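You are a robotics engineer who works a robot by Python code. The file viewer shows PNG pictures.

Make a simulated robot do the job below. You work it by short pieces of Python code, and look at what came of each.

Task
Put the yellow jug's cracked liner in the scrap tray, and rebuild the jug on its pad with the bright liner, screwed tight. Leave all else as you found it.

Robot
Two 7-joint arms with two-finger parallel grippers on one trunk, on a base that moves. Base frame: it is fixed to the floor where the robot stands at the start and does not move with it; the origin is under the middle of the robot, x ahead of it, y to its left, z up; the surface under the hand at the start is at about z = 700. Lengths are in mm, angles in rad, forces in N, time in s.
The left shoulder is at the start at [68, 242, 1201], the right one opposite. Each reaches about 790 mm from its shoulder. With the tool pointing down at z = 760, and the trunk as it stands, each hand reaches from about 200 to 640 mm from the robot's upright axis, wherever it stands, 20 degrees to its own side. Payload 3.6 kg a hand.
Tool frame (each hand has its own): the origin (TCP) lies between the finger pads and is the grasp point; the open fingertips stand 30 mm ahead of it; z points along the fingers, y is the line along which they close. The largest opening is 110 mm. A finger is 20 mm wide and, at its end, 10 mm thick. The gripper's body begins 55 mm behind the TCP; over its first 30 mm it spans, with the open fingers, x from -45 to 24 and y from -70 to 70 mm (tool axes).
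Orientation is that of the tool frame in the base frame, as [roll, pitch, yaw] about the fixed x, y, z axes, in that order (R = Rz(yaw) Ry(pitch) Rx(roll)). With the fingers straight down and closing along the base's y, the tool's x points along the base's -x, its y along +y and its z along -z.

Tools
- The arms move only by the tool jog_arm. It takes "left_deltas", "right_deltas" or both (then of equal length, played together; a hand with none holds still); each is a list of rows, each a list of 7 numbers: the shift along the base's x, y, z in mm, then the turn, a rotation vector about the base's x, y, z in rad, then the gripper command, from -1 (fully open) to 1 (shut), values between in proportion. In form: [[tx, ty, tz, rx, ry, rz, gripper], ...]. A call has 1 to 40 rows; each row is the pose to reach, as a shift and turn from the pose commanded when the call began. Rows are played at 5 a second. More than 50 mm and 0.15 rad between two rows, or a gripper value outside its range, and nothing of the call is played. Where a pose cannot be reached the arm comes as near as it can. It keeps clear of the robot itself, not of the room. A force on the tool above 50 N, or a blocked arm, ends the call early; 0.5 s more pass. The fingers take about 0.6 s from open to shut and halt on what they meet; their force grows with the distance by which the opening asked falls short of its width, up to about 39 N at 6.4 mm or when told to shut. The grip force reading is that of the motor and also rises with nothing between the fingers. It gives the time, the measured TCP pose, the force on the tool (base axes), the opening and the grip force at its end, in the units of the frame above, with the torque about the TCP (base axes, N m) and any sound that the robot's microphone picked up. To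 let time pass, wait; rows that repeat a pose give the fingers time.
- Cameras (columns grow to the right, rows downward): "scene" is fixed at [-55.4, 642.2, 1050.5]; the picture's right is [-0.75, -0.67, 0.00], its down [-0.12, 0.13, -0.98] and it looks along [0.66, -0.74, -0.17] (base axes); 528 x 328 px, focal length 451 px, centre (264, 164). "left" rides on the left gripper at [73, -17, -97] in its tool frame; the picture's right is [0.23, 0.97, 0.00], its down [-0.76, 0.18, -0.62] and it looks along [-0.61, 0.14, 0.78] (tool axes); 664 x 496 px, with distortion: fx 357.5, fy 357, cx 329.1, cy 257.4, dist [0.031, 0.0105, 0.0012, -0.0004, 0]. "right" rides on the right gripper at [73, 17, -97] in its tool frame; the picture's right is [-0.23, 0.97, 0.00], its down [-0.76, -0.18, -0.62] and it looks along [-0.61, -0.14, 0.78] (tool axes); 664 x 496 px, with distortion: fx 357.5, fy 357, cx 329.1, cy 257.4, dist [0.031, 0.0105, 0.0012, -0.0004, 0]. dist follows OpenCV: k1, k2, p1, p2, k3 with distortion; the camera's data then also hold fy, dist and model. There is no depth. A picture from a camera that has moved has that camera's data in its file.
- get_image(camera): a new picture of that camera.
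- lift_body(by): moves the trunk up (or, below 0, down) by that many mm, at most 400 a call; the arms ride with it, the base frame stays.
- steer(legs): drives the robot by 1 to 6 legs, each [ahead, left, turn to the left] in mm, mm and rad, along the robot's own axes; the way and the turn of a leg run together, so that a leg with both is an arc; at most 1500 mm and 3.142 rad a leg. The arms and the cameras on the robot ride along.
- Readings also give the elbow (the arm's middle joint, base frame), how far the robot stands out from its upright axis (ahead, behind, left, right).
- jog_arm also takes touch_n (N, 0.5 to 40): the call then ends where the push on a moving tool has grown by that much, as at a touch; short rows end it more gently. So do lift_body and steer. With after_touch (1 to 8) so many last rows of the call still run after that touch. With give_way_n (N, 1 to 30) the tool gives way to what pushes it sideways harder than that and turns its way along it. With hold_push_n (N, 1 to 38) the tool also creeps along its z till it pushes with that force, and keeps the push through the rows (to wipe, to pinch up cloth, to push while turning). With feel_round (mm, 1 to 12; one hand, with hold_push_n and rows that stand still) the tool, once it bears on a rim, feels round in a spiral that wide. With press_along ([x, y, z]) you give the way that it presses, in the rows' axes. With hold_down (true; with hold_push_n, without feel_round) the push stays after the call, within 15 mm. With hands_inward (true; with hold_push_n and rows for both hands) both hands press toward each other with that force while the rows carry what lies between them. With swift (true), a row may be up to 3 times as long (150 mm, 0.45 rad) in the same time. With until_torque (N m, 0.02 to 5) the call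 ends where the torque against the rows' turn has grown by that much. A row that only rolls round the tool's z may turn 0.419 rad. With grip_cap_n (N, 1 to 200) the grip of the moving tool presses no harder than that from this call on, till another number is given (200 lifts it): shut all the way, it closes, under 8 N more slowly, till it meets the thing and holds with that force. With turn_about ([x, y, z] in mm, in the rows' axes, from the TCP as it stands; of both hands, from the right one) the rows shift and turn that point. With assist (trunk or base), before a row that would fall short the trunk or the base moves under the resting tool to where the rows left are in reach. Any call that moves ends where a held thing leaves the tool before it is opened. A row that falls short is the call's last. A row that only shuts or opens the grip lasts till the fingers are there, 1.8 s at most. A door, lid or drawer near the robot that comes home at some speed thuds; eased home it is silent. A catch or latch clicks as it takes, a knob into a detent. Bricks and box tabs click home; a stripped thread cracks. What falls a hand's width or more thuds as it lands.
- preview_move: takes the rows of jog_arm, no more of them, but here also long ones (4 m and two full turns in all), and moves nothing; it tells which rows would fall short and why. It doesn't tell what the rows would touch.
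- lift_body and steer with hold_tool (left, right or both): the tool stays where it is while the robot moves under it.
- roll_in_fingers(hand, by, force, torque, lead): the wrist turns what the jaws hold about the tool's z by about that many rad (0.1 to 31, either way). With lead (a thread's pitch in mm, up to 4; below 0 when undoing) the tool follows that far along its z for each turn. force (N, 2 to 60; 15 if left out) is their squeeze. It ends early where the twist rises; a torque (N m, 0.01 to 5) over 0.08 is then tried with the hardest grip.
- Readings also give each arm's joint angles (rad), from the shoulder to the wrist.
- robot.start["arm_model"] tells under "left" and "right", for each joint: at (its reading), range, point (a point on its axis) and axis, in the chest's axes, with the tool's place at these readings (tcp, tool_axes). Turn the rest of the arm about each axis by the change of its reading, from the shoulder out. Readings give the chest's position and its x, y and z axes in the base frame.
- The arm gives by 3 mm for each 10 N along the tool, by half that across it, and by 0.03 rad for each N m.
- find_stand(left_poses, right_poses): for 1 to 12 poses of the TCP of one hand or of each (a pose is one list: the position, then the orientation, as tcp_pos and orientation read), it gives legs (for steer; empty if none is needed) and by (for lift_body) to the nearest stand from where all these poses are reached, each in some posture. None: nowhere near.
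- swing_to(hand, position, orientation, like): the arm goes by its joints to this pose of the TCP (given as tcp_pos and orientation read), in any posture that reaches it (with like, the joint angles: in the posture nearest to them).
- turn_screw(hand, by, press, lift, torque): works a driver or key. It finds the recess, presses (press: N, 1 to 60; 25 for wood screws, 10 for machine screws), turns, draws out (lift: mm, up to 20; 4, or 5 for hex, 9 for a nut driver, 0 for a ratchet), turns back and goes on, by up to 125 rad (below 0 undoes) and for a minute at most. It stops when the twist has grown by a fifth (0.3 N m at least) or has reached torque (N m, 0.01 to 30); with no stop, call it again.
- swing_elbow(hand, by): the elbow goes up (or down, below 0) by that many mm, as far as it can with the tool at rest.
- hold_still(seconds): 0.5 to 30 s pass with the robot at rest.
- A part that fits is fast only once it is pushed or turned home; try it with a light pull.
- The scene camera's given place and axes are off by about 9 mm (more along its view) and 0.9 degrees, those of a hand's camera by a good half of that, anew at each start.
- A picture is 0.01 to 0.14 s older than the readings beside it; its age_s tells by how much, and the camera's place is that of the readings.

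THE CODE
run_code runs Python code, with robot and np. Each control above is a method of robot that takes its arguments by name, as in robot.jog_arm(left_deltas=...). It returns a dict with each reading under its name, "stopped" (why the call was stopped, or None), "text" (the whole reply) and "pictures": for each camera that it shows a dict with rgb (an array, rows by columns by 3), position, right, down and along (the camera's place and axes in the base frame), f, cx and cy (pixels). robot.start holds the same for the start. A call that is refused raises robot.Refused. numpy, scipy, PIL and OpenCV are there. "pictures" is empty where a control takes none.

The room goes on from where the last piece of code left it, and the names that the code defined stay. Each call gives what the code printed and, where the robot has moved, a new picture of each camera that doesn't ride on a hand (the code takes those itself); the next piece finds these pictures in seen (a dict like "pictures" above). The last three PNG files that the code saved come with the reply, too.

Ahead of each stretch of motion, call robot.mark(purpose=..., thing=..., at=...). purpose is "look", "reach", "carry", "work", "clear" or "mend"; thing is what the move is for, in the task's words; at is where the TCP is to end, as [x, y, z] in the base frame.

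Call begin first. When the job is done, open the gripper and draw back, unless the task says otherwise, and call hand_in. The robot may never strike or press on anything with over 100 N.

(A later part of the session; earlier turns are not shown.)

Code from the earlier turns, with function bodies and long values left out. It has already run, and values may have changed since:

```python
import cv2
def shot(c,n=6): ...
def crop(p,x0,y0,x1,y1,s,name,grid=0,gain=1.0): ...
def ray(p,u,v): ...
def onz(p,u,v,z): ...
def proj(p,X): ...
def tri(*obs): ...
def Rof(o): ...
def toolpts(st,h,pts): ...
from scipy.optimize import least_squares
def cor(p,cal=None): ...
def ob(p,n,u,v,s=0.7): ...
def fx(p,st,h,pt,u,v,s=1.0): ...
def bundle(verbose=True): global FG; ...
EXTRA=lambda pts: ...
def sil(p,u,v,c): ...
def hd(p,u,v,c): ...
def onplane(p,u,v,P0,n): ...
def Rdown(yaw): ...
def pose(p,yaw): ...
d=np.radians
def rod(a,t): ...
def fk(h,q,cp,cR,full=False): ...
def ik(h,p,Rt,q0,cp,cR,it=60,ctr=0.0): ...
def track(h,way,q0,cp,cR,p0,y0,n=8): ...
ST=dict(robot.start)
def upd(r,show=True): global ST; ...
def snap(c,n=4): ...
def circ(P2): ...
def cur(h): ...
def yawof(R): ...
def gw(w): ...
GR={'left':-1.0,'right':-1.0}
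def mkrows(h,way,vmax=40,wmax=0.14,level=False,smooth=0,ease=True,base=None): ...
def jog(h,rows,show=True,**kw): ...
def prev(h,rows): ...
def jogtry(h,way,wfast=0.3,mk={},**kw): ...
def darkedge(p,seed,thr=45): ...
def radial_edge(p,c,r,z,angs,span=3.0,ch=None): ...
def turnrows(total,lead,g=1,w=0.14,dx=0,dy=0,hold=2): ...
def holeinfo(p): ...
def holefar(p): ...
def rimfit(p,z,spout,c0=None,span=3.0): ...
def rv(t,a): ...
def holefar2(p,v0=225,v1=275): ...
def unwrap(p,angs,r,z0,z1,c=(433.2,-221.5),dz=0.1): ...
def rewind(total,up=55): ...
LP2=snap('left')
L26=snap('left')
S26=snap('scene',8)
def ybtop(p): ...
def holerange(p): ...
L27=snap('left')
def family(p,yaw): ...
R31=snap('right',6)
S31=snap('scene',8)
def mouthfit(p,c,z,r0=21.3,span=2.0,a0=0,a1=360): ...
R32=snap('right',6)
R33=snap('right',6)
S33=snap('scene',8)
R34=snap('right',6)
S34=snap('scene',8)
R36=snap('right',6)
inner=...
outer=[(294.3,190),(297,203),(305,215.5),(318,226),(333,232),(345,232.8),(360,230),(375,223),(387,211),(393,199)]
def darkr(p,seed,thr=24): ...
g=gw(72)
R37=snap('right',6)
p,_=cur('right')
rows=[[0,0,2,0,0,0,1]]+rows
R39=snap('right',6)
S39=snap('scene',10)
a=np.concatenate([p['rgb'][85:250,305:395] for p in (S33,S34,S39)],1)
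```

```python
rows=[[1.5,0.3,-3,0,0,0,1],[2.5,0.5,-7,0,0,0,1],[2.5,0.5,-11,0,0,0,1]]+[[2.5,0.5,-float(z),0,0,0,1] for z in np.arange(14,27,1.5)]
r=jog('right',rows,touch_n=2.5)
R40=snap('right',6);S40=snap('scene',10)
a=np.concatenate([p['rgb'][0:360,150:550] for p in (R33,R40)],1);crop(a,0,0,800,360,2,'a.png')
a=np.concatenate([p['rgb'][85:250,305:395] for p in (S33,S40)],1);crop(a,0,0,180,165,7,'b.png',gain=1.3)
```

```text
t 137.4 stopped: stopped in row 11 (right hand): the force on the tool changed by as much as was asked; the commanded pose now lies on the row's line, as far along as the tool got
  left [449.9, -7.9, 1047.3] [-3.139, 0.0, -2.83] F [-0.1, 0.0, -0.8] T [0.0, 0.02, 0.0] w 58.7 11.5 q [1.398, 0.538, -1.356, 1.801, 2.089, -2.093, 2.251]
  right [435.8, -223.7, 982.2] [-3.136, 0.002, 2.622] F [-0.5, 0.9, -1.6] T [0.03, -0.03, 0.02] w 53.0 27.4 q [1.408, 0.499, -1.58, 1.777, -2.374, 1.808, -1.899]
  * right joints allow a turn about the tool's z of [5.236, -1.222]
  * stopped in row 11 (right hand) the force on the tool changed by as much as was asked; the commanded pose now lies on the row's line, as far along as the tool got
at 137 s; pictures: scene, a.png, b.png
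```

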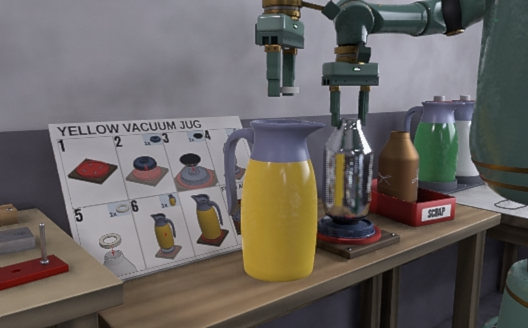

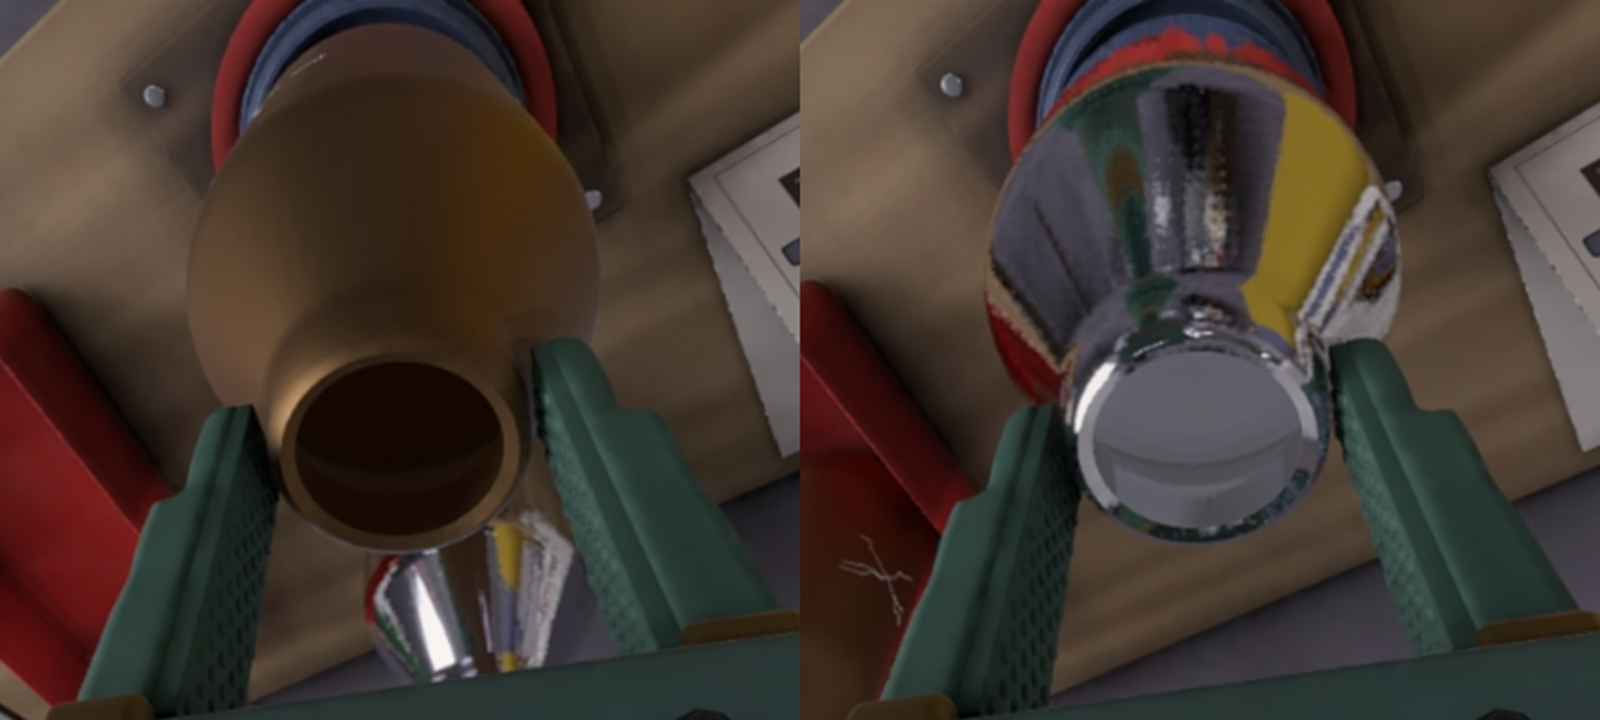

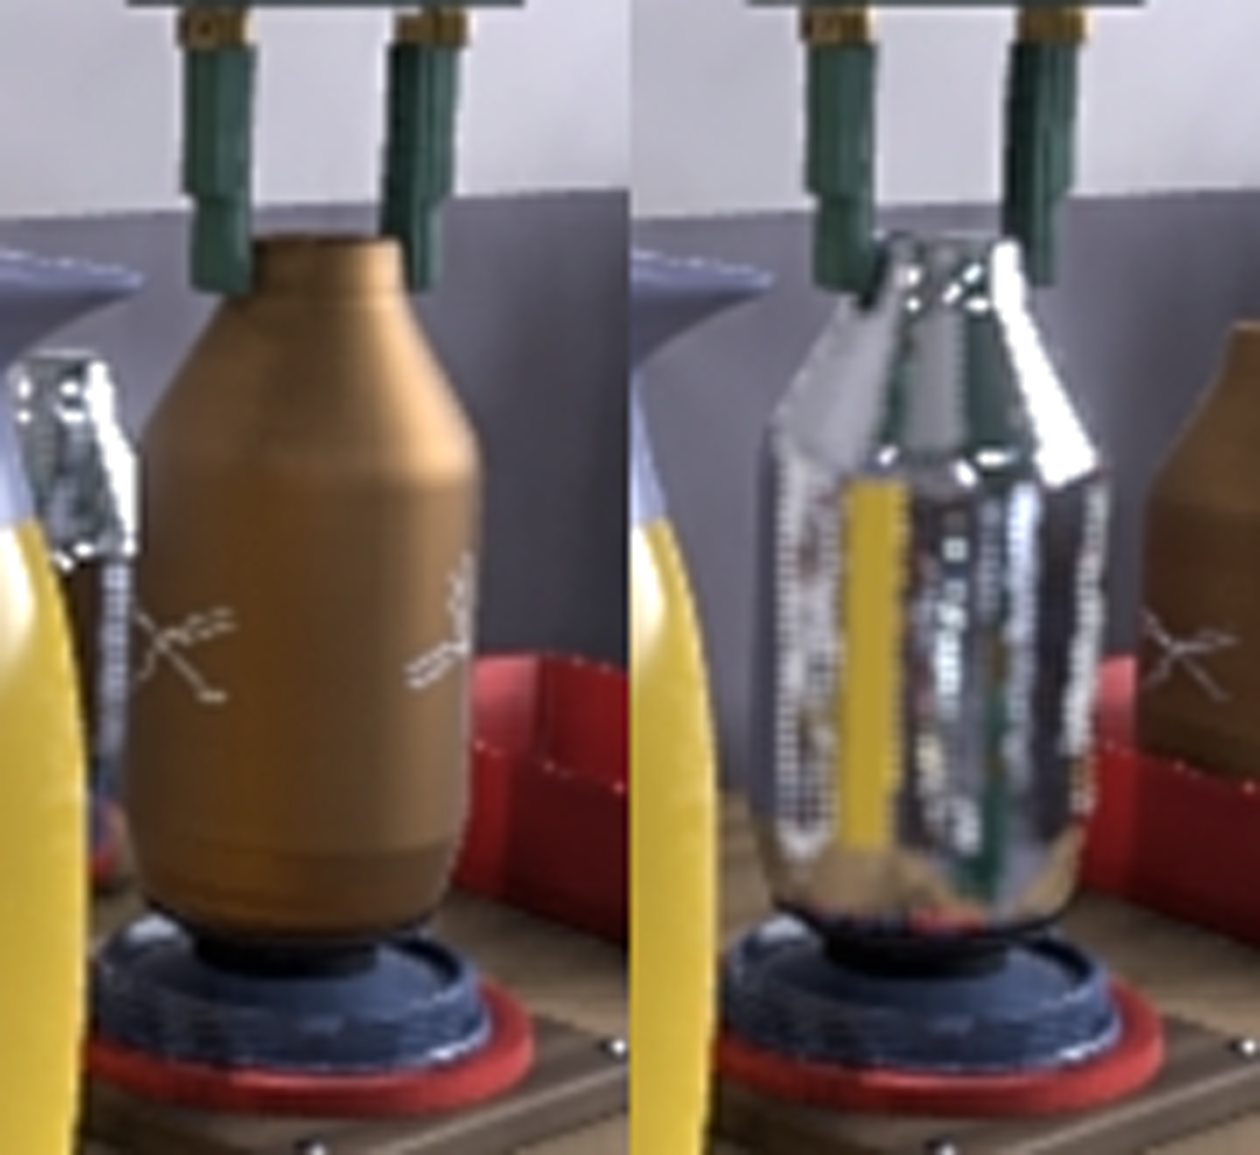

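```python
robot.mark(purpose='work',thing='bright liner',at=[435,-223.4,981])
r=jog('right',[[-0.8,0.4,-1.6,0,0,0,1]]*3);print(r.get('right_mean force'))
assert r['right_mean force'][2]>-1
robot.mark(purpose='clear',thing='bright liner',at=[330,-440,1060])
g=gw(76)
r=jog('right',[[0,0,0,0,0,0,g]]+[[0,0,z,0,0,0,g] for z in (5,18,32)])
R41=snap('right',6);S41=snap('scene',10)
a=np.concatenate([p['rgb'][0:360,150:550] for p in (R31,R41)],1);crop(a,0,0,800,360,2,'a.png')
a=np.concatenate([p['rgb'][85:250,305:395] for p in (S31,S41)],1);crop(a,0,0,180,165,7,'b.png',gain=1.3)
crop(R41,270,100,430,260,7,'c.png',10)
```

```text
t 138.1 stopped: None
  left [449.9, -7.9, 1047.3] [-3.139, 0.0, -2.83] F [0.3, -0.5, 0.2] T [0.03, 0.01, -0.02] w 58.7 12.3 q [1.398, 0.538, -1.356, 1.801, 2.089, -2.093, 2.251]
  right [436.1, -223.1, 981.3] [-3.137, 0.002, 2.619] F [1.1, 0.2, 0.7] T [0.11, -0.01, -0.03] w 53.0 26.8 q [1.408, 0.499, -1.58, 1.78, -2.375, 1.808, -1.895]
  * right joints allow a turn about the tool's z of [5.236, -1.222]
[0.61, 0.45, 0.93]
t 139.7 stopped: None
  left [449.9, -7.9, 1047.3] [-3.139, 0.0, -2.83] F [-0.9, 0.2, -0.6] T [0.03, -0.03, 0.01] w 58.7 11.8 q [1.398, 0.538, -1.356, 1.801, 2.089, -2.093, 2.251]
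  right [434.3, -224.3, 1012.5] [-3.137, 0.002, 2.619] F [0.1, 0.1, 0.8] T [0.02, 0.0, 0.02] w 75.7 0.0 q [1.471, 0.508, -1.566, 1.812, -2.335, 1.857, -1.902]
  * right joints allow a turn about the tool's z of [5.236, -1.222]
at 140 s; pictures: scene, a.png, b.png, c.png
```

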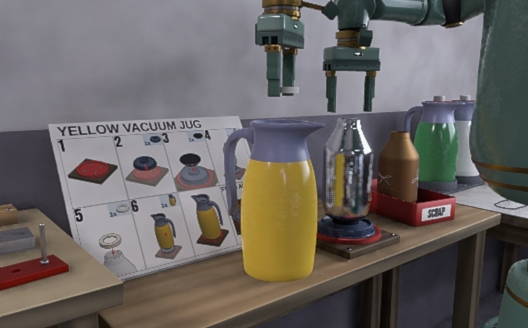

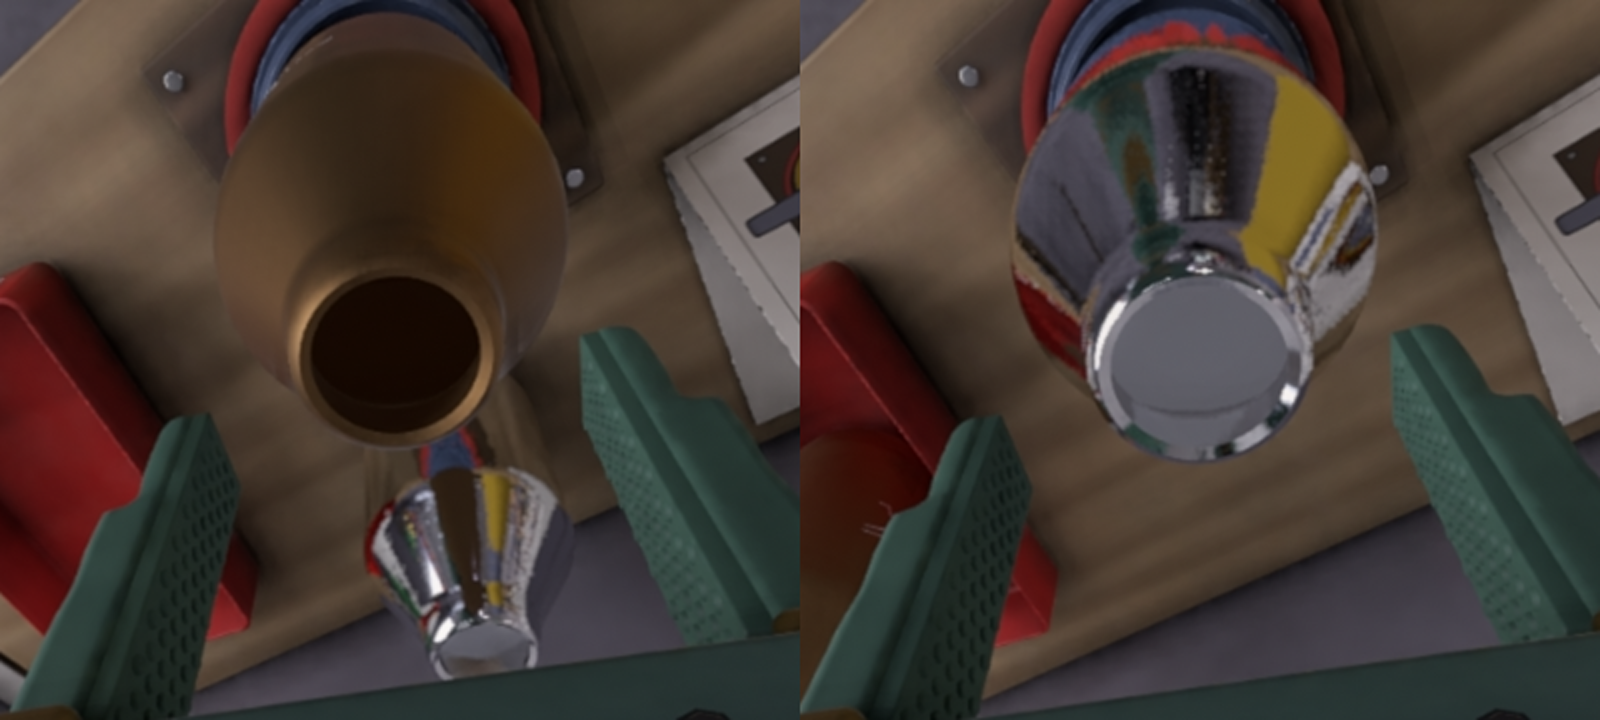

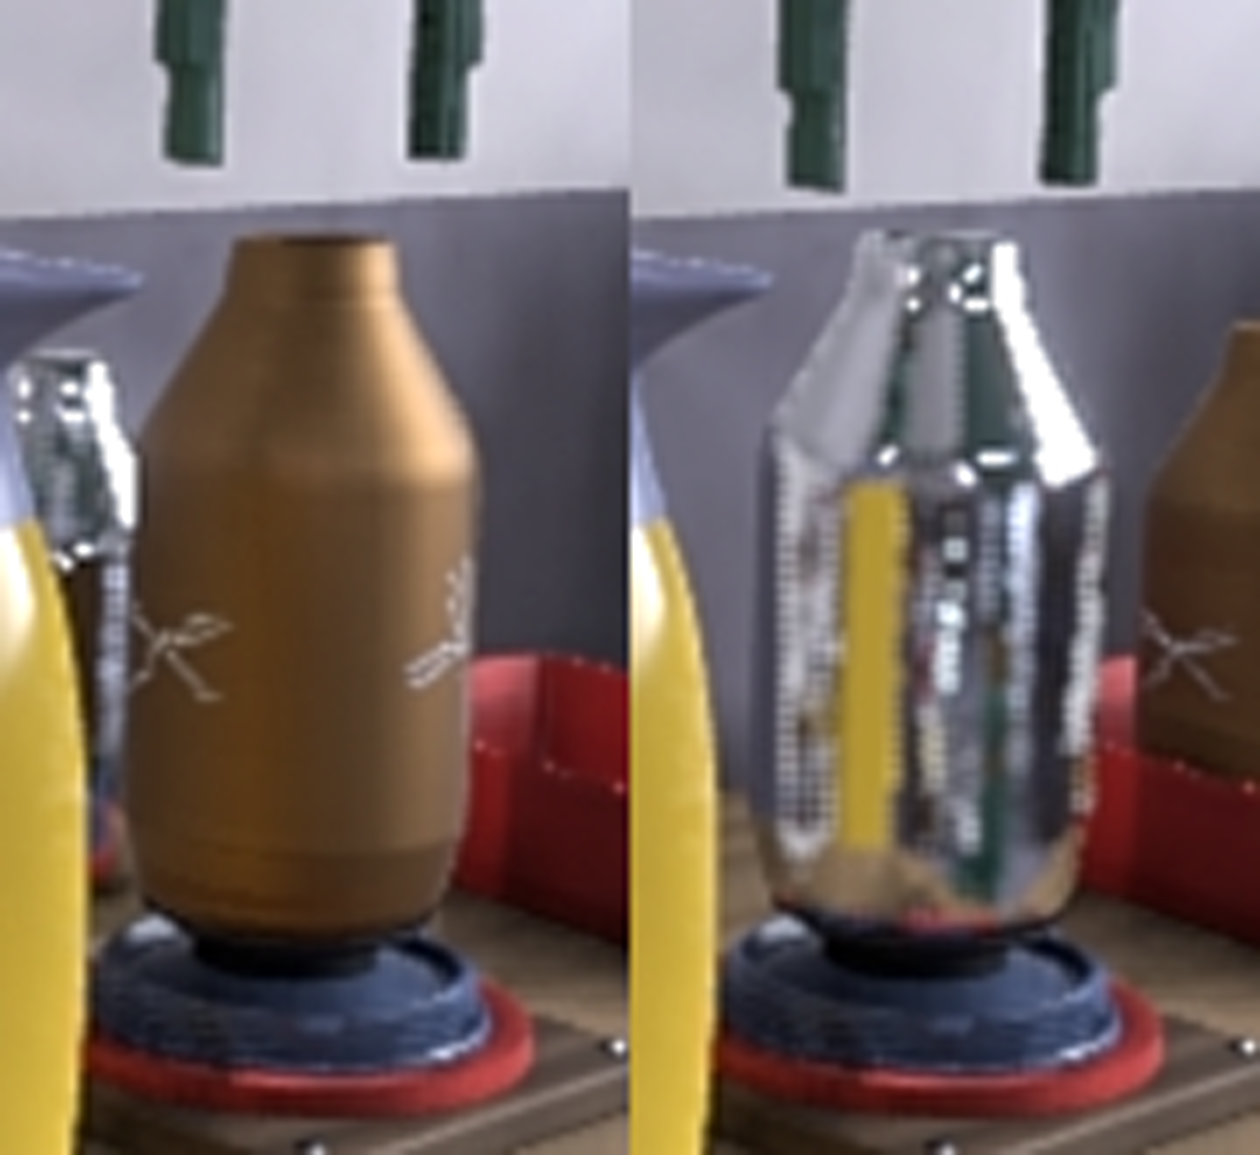

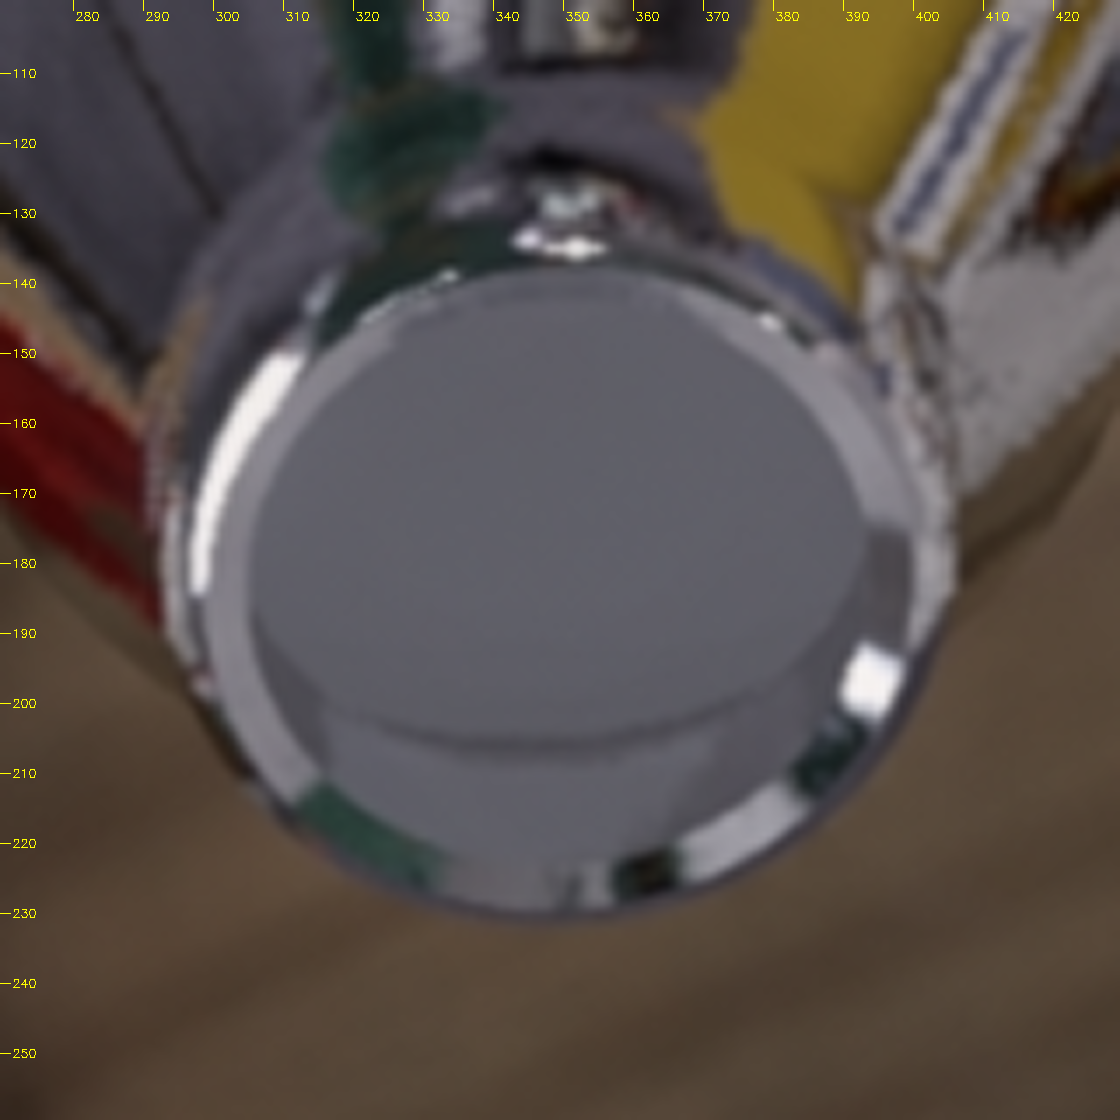

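```python
inner=[(305,182),(307,168),(314,157),(326,147.5),(347,141.5),(368,144),(383,154),(391,166),(393.3,178),(389.5,196),(381,210),(366,219.5),(347,222.5),(331,220),(315,211),(307.5,197)]
print('new',circ([onz(cor(R41),u,v,966) for u,v in inner]))
innero=[(305.5,177),(308,163),(316,151),(328,142),(347,138),(367,141),(381,152),(388,165),(389.5,176),(386,192),(378,204),(364,213),(346,216),(330,213),(315,204),(307.5,191)]
print('old',circ([onz(cor(R31),u,v,966) for u,v in innero]))
rr=mkrows('right',[([420,-280,1035],d(8),gw(90)),([330,-445,1060],d(35),-1)],vmax=36,smooth=1)
rl=mkrows('left',[([443,-130,1042],0,None),([433.6,-222.6,1008],0,None)],vmax=32,smooth=1)
rl=[[0,0,0,0,0,0,1]]*2+rl
n=max(len(rr),len(rl));rr+= [rr[-1]]*(n-len(rr));rl+=[rl[-1]]*(n-len(rl))
t=robot.preview_move(left_deltas=rl,right_deltas=rr)['text'];print(n,t)
if 'every row' in t:
    robot.mark(purpose='carry',thing='white ring',at=[433.4,-222.5,983])
    r=upd(robot.jog_arm(left_deltas=rl,right_deltas=rr));GR['right']=-1
    L42=snap('left');R42=snap('right',6);S42=snap('scene',10)
    crop(L42,150,0,550,360,3,'a.png',20);crop(R42,0,0,664,496,2,'b.png',40);crop(S42,315,85,385,155,12,'c.png',10)
```

```text
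new (array([ 433.9, -221.7]), np.float64(19.5), 0.24)
old (array([ 432.8, -221.9]), np.float64(19.3), 0.18)
11 every row is in reach
t 142.3 stopped: None
  left [432.3, -225.0, 1008.3] [-3.141, 0.0, -2.83] F [0.7, 0.5, -0.7] T [0.03, 0.0, 0.02] w 58.7 11.5 q [1.372, -0.115, -1.45, 1.272, 1.916, -1.993, 2.33]
  right [329.1, -443.6, 1058.8] [-3.138, 0.0, -3.054] F [0.4, 0.1, 0.6] T [-0.02, -0.03, 0.04] w 108.6 0.0 q [1.672, 1.353, -1.679, 2.33, -2.204, 1.82, -2.822]
  * left joints allow a turn about the tool's z of [5.411, -0.698]
  * right joints allow a turn about the tool's z of [5.934, -0.175]
at 142 s; pictures: scene, a.png, b.png, c.png
```

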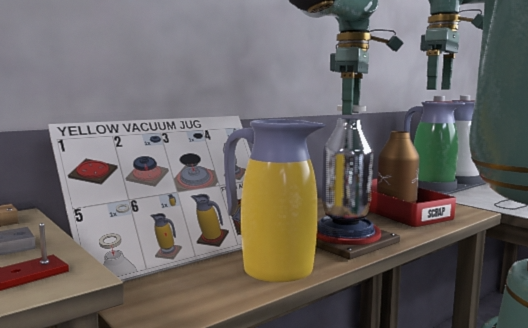

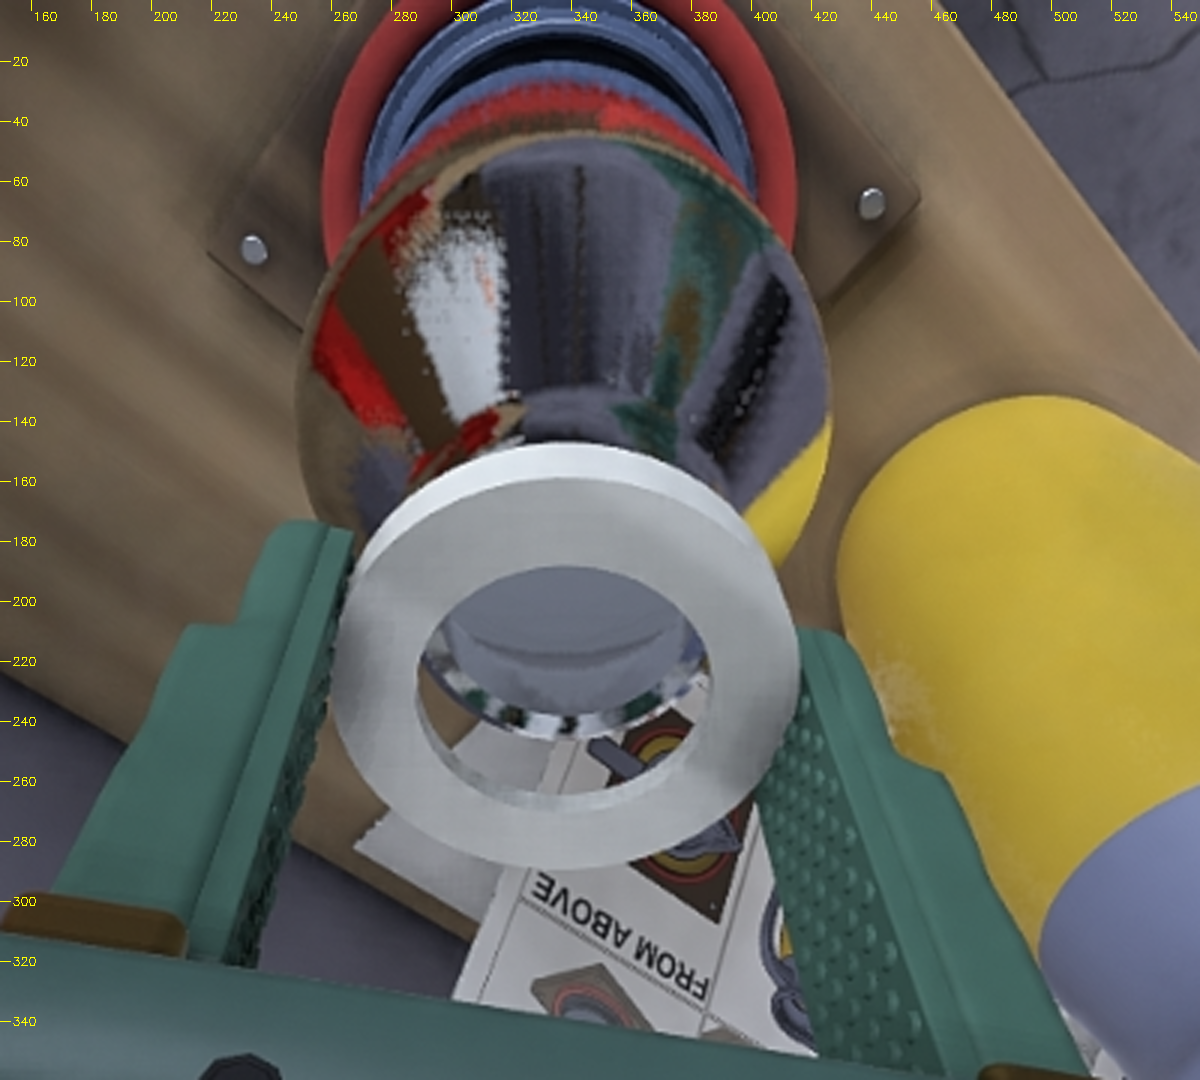

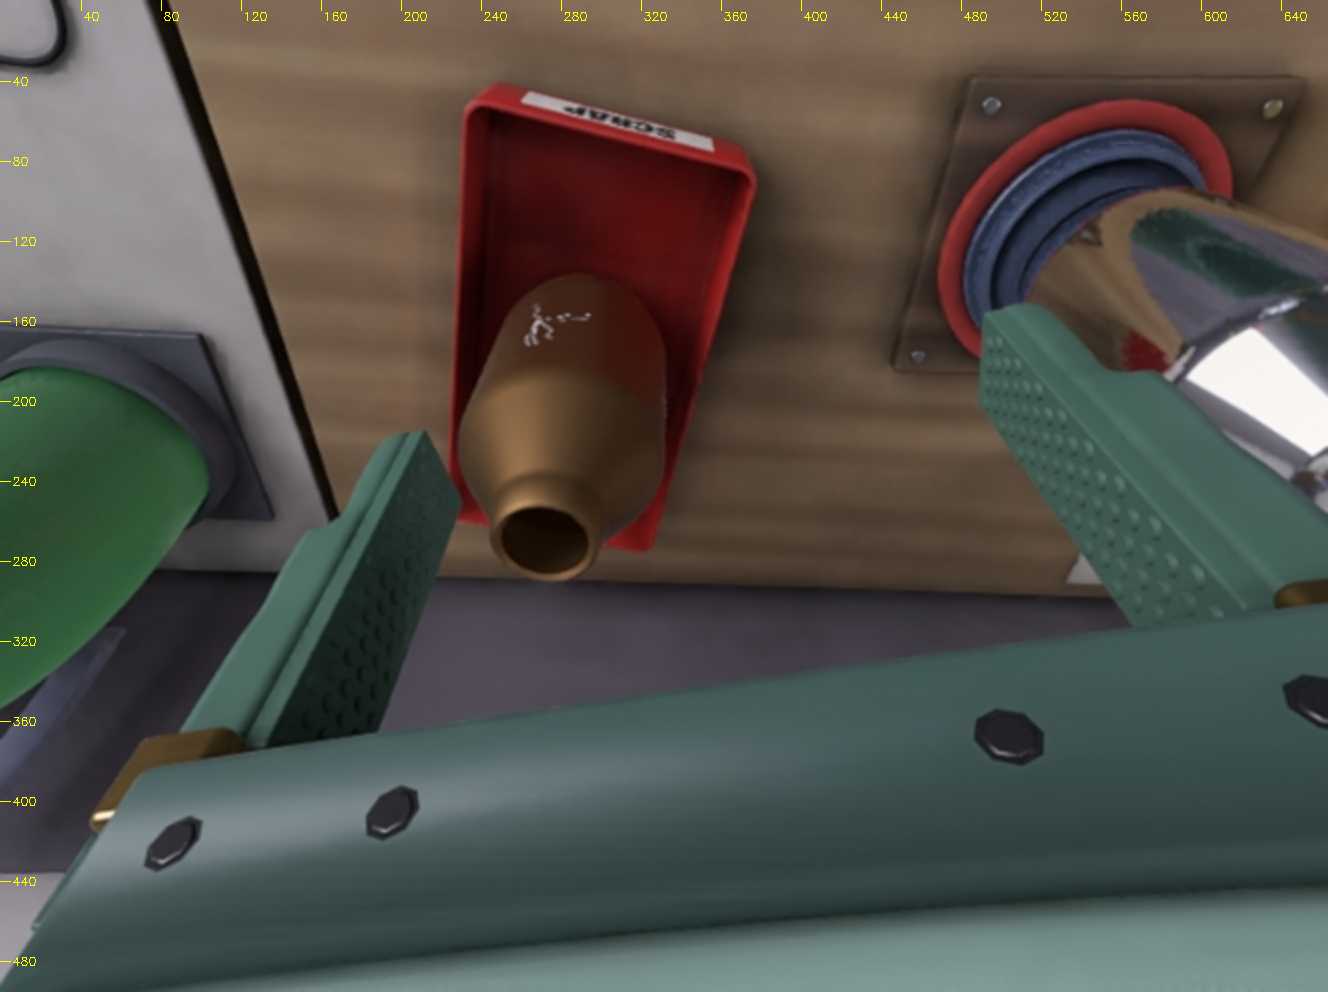

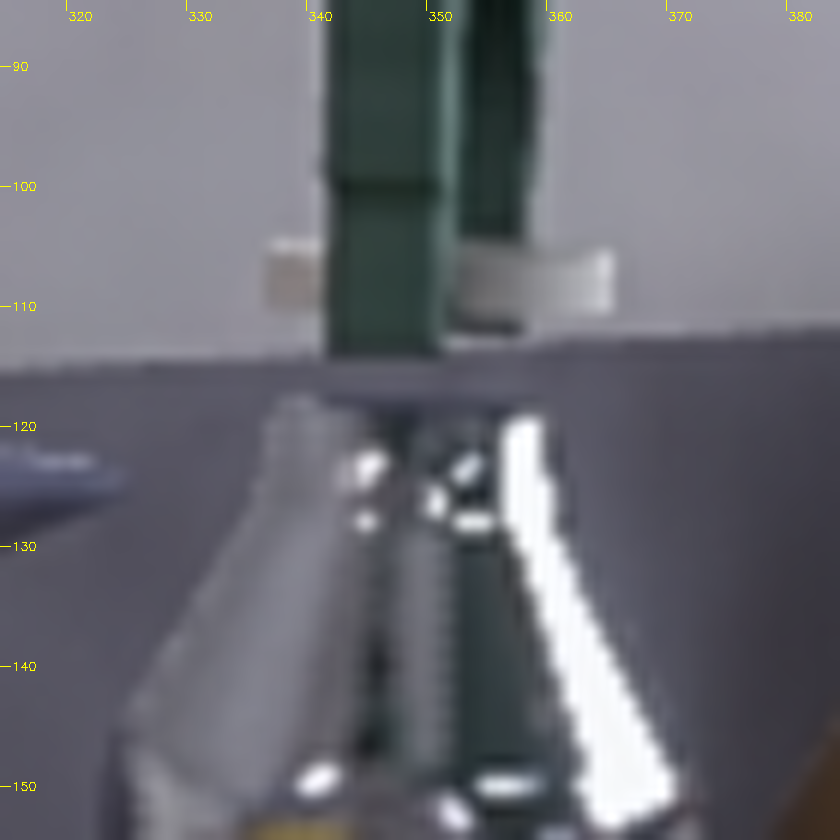

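```python
t=np.array(ST['left_tcp_pos'])
def ringfit(p,z):
    t=np.array(p['st']['left_tcp_pos'])
    e=radial_edge(p,t[:2],18.2,z,d(np.arange(110,290,6.)),2.5);e2=radial_edge(p,t[:2],29.3,z,d(np.r_[np.arange(-35,75,5.)]),2.5)
    return circ(e),circ(e2),circ(np.r_[e[:,:2]*0+t[:2]+(e[:,:2]-t[:2])*29.3/18.2,e2[:,:2]])
print('ring now',ringfit(L42,t[2]-12.5),t);print('ring at pick',ringfit(L27,983.3-12.5))
crop(L42,280,180,400,275,10,'a.png',10)
arc=[(292.5,219),(297,227),(305,234.5),(315,241),(326,245),(337,246.3),(349,245),(360,241.5),(371,235.5),(380,228)]
X=np.array([onz(cor(L42),u,v,966.5) for u,v in arc])
print(circ(X),least_squares(lambda c:np.linalg.norm(X[:,:2]-c,axis=1)-23.6,[434,-222]).x)
for p,c in ((L26,[433.2,-222.2]),(L42,[434.3,-222])):
    for a0,a1 in ((95,140),(255,300)):
        e=radial_edge(p,c,51.5,903,d(np.arange(a0,a1,4.)),3);print(a0,np.round(np.median(np.linalg.norm(e[:,:2]-c,axis=1)),2),end='; ')
    e=radial_edge(p,c,51.,778,d(np.arange(180,216,3.)),3);print('bottom',np.round(np.median(np.linalg.norm(e[:,:2]-c,axis=1)),2))
```

```text
ring now ((array([ 429. , -227.5]), np.float64(17.7), 0.2), (array([ 430.5, -223.5]), np.float64(29.9), 1.03), (array([ 430. , -227.3]), np.float64(29.7), 1.3)) [ 432.3 -225.  1008.3]
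ring at pick ((array([ 431.4, -224.3]), np.float64(18.0), 0.26), (array([ 432. , -224.1]), np.float64(29.0), 0.07), (array([ 431.3, -224.8]), np.float64(29.7), 0.45))
(array([ 434.3, -222.8]), np.float64(22.4), 0.14) [ 432.97219583 -223.38278708]
95 51.65; 255 51.6; bottom 51.0
95 50.6; 255 52.5; bottom 52.35
at 142 s; pictures: a.png
```

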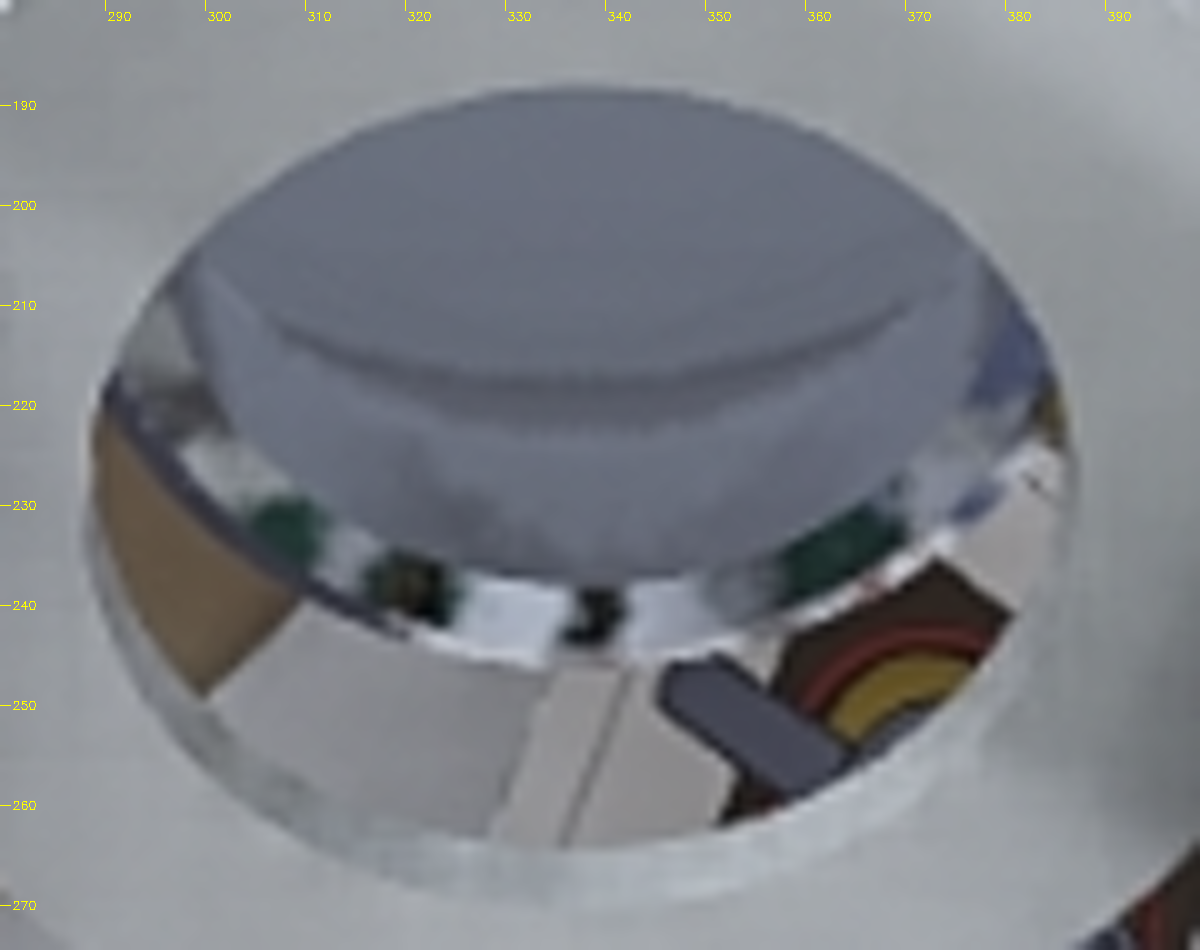

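```python
r=jog('left',[[1.2,2.0,-4,0,0,0,1],[1.7,2.8,-10,0,0,0,1],[1.7,2.8,-13.5,0,0,0,1]])
L43=snap('left');S43=snap('scene',10)
crop(L43,280,180,400,275,10,'a.png',10);crop(S43,315,85,385,155,12,'c.png',10)
t=np.array(ST['left_tcp_pos']);print('ring',t[:2]+[-0.7,-1.3])
c=np.array([433.5,-222.8])
for a0,a1 in ((95,125),(270,300)):
    e=radial_edge(L43,c,51.5,903,d(np.arange(a0,a1,3.)),3);print(a0,np.round(np.median(np.linalg.norm(e[:,:2]-c,axis=1)),2),end='; ')
e=radial_edge(L43,c,51.,778,d(np.arange(180,216,3.)),3);print('bottom',np.round(np.median(np.linalg.norm(e[:,:2]-c,axis=1)),2))
```

```text
t 143.2 stopped: None
  left [434.9, -221.6, 994.8] [-3.139, -0.001, -2.83] F [-0.1, -0.4, 0.0] T [0.02, 0.01, -0.01] w 58.7 11.8 q [1.344, -0.11, -1.456, 1.26, 1.88, -1.967, 2.302]
  right [329.1, -443.6, 1058.7] [-3.138, 0.0, -3.054] F [-0.5, 0.7, 0.0] T [0.03, -0.02, 0.0] w 108.6 0.1 q [1.672, 1.353, -1.679, 2.33, -2.204, 1.82, -2.822]
  * left joints allow a turn about the tool's z of [5.411, -0.698]
ring [ 434.2 -222.9]
95 51.05; 270 51.25; bottom 51.15
at 143 s; pictures: scene, a.png, c.png
```

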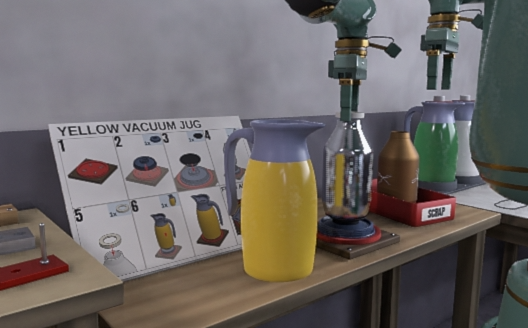

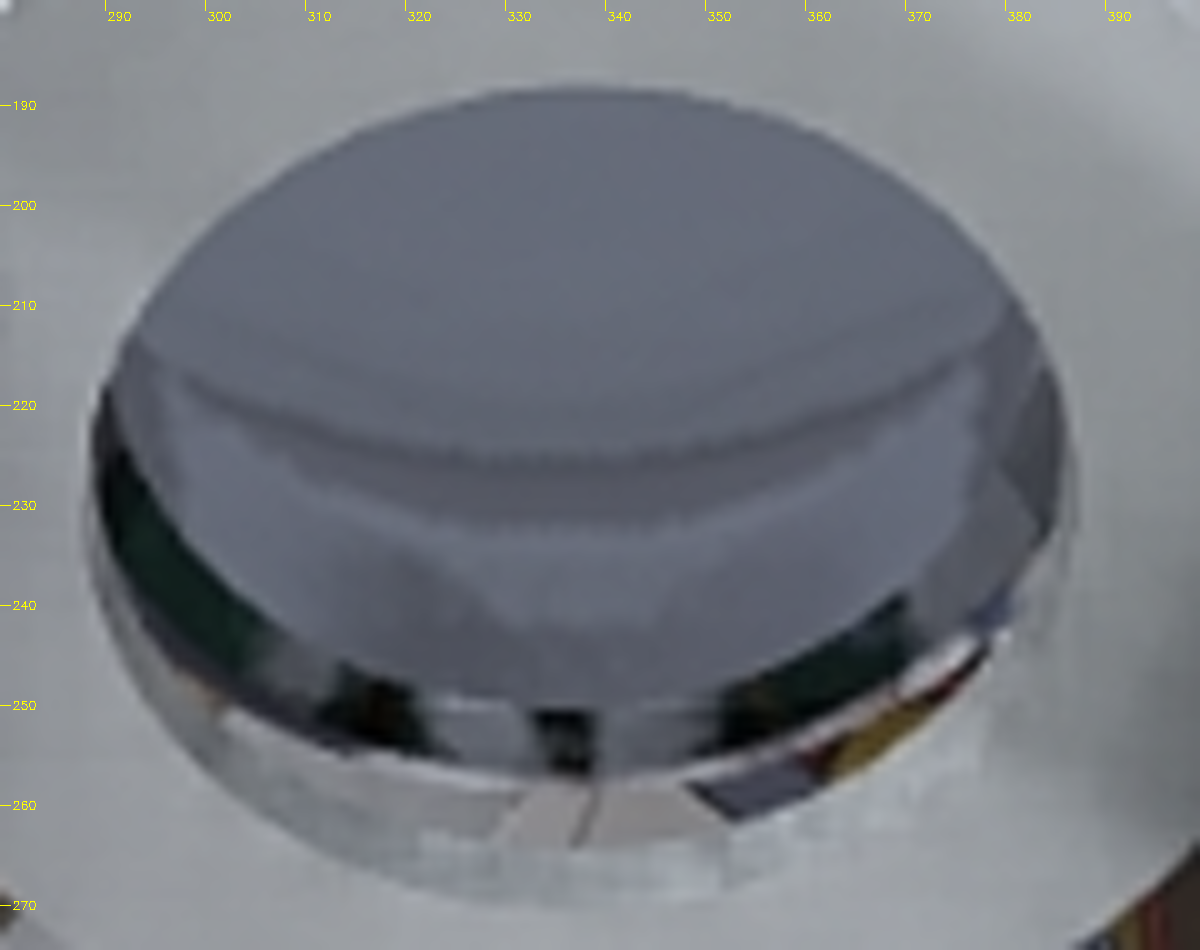

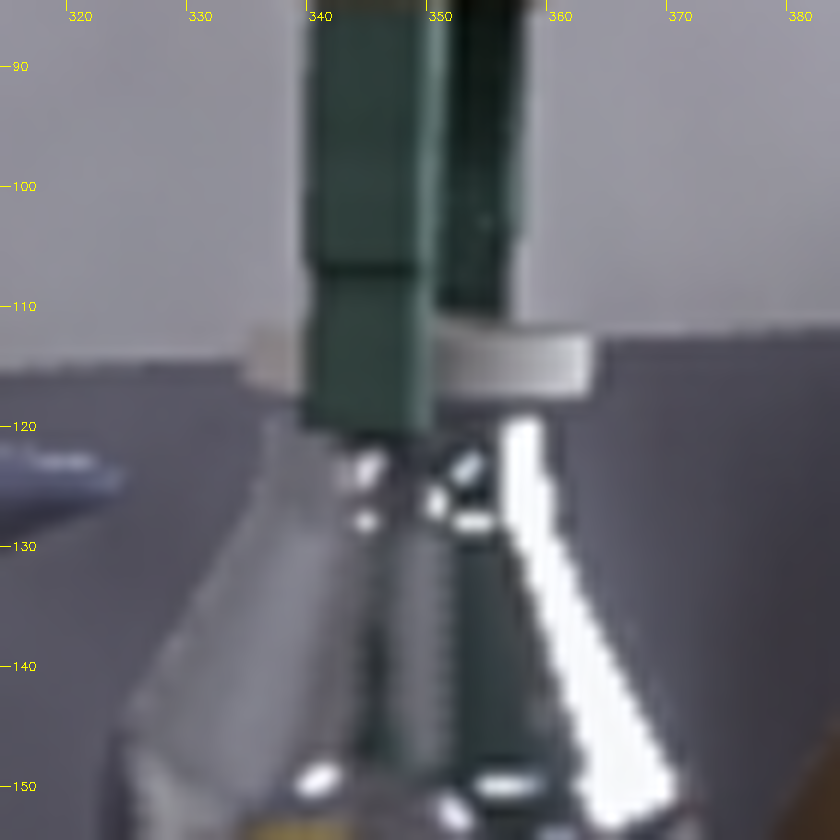

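```python
r=jog('left',[[-0.3,0,-float(z),0,0,0,1] for z in np.arange(2,16.1,1.4)],touch_n=2.0)
L44=snap('left');S44=snap('scene',10)
crop(L44,150,0,550,360,3,'a.png',20);crop(S44,315,85,385,155,12,'c.png',10)
```

```text
t 145.6 stopped: stopped in row 10 (left hand): the force on the tool changed by as much as was asked; the commanded pose now lies on the row's line, as far along as the tool got
  left [432.4, -220.5, 983.9] [-3.138, 0.0, -2.833] F [-0.1, 0.0, 0.1] T [-0.01, 0.02, -0.01] w 58.7 11.5 q [1.323, -0.106, -1.464, 1.26, 1.85, -1.948, 2.288]
  right [329.0, -443.6, 1058.7] [-3.138, 0.0, -3.054] F [0.4, 0.6, -0.5] T [-0.01, 0.0, 0.0] w 108.6 0.1 q [1.672, 1.353, -1.679, 2.33, -2.204, 1.82, -2.822]
  * left joints allow a turn about the tool's z of [5.236, -0.698]
  * stopped in row 10 (left hand) the force on the tool changed by as much as was asked; the commanded pose now lies on the row's line, as far along as the tool got
at 146 s; pictures: scene, a.png, c.png
```

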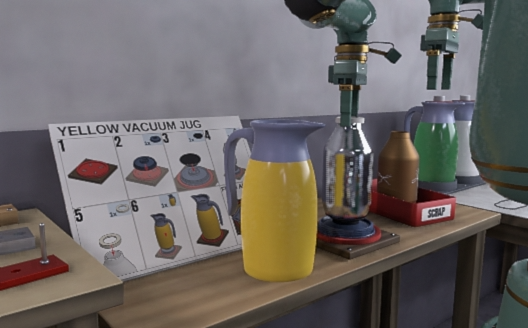

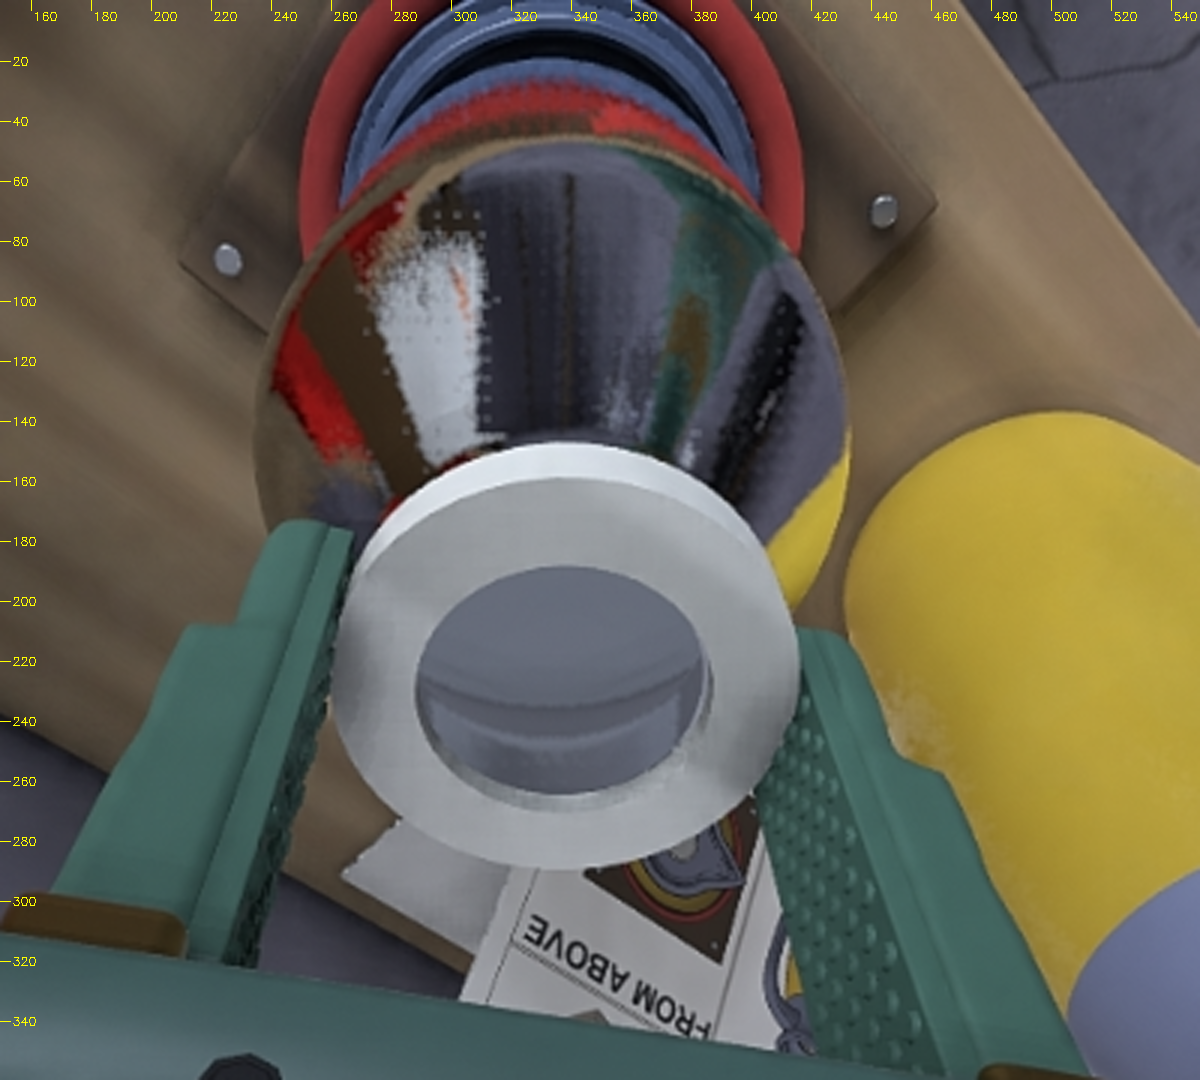

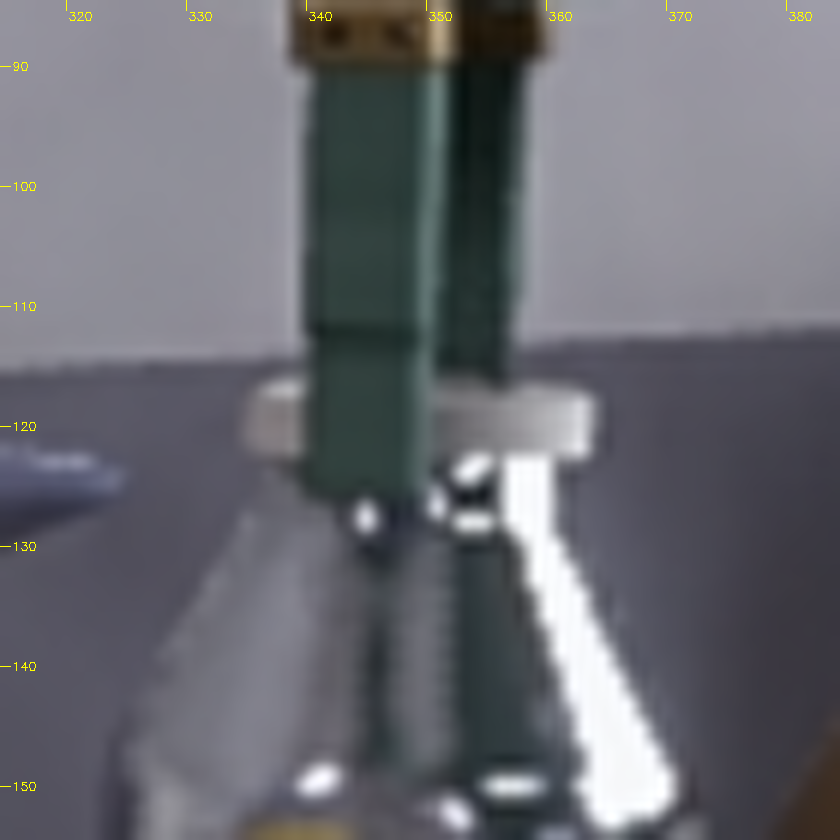

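```python
robot.mark(purpose='clear',thing='white ring',at=[433,-221,1016])
g=gw(80)
r=jog('left',[[0.25,-0.7,-0.7,0,0,0,1],[0.25,-0.7,-0.7,0,0,0,g]]+[[0.25,-0.7,z,0,0,0,g] for z in (4,16,32)],grip_cap_n=200)
L45=snap('left');S45=snap('scene',10)
X=onz(cor(L26),664,292,970)
sp=np.degrees(np.arctan2(*(onz(cor(LP2),470,-25,970)[:2]-[446.7,-2.3])[::-1]));print('rough spout',sp)
robot.mark(purpose='reach',thing='yellow jug shell',at=[447,-2,939])
rows=mkrows('left',[([437,-160,1030],d(5),gw(92)),([447.3,-2.0,1014],d(22),-1)],vmax=40,smooth=0.8,level=True)
r=jog('left',rows)
L46=snap('left');S46=snap('scene',10)
a=np.concatenate([p['rgb'][0:360,150:550] for p in (L26,L45)],1);crop(a,0,0,800,360,2,'a.png')
a=np.concatenate([p['rgb'][95:250,305:395] for p in (S26,S46)],1);crop(a,0,0,180,155,7,'b.png')
crop(L46,0,0,664,496,2,'c.png',40)
for z in (967,969,971): o=rimfit(L46,z,d(190),[447,-2.3])
```

```text
t 147.3 stopped: None
  left [431.9, -221.1, 1016.0] [-3.137, -0.001, -2.831] F [-0.9, 0.0, -0.5] T [0.04, 0.0, 0.04] w 80.2 0.0 q [1.389, -0.105, -1.454, 1.288, 1.939, -1.995, 2.34]
  right [329.0, -443.7, 1058.6] [-3.138, 0.0, -3.054] F [-0.3, -0.5, 0.1] T [0.04, 0.01, -0.03] w 108.6 0.1 q [1.672, 1.353, -1.679, 2.33, -2.204, 1.82, -2.822]
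  * left joints allow a turn about the tool's z of [5.585, -0.698]
rough spout -177.91094367838738
t 149.4 stopped: None
  left [448.8, -1.5, 1013.8] [-3.139, 0.001, -2.447] F [-0.6, -0.9, -0.4] T [0.04, 0.01, 0.02] w 108.6 0.1 q [1.389, 0.56, -1.445, 1.789, 1.988, -1.955, 2.545]
  right [329.1, -443.6, 1058.7] [-3.138, 0.0, -3.054] F [-0.7, 0.4, -0.3] T [0.01, 0.01, -0.01] w 108.6 0.0 q [1.674, 1.354, -1.679, 2.332, -2.203, 1.822, -2.824]
  * left joints allow a turn about the tool's z of [5.934, -0.524]
rim [448.5  -1. ] 53.7 0.1 14 offset base [-0.3  0.5] tool [-0.1  0.6]
rim [447.3  -1.6] 53.6 0.08 22 offset base [-1.5 -0.1] tool [1.2 0.9]
rim [446.7  -2.6] 52.9 0.11 23 offset base [-2.1 -1.1] tool [2.3 0.5]
at 149 s; pictures: scene, a.png, b.png, c.png
```

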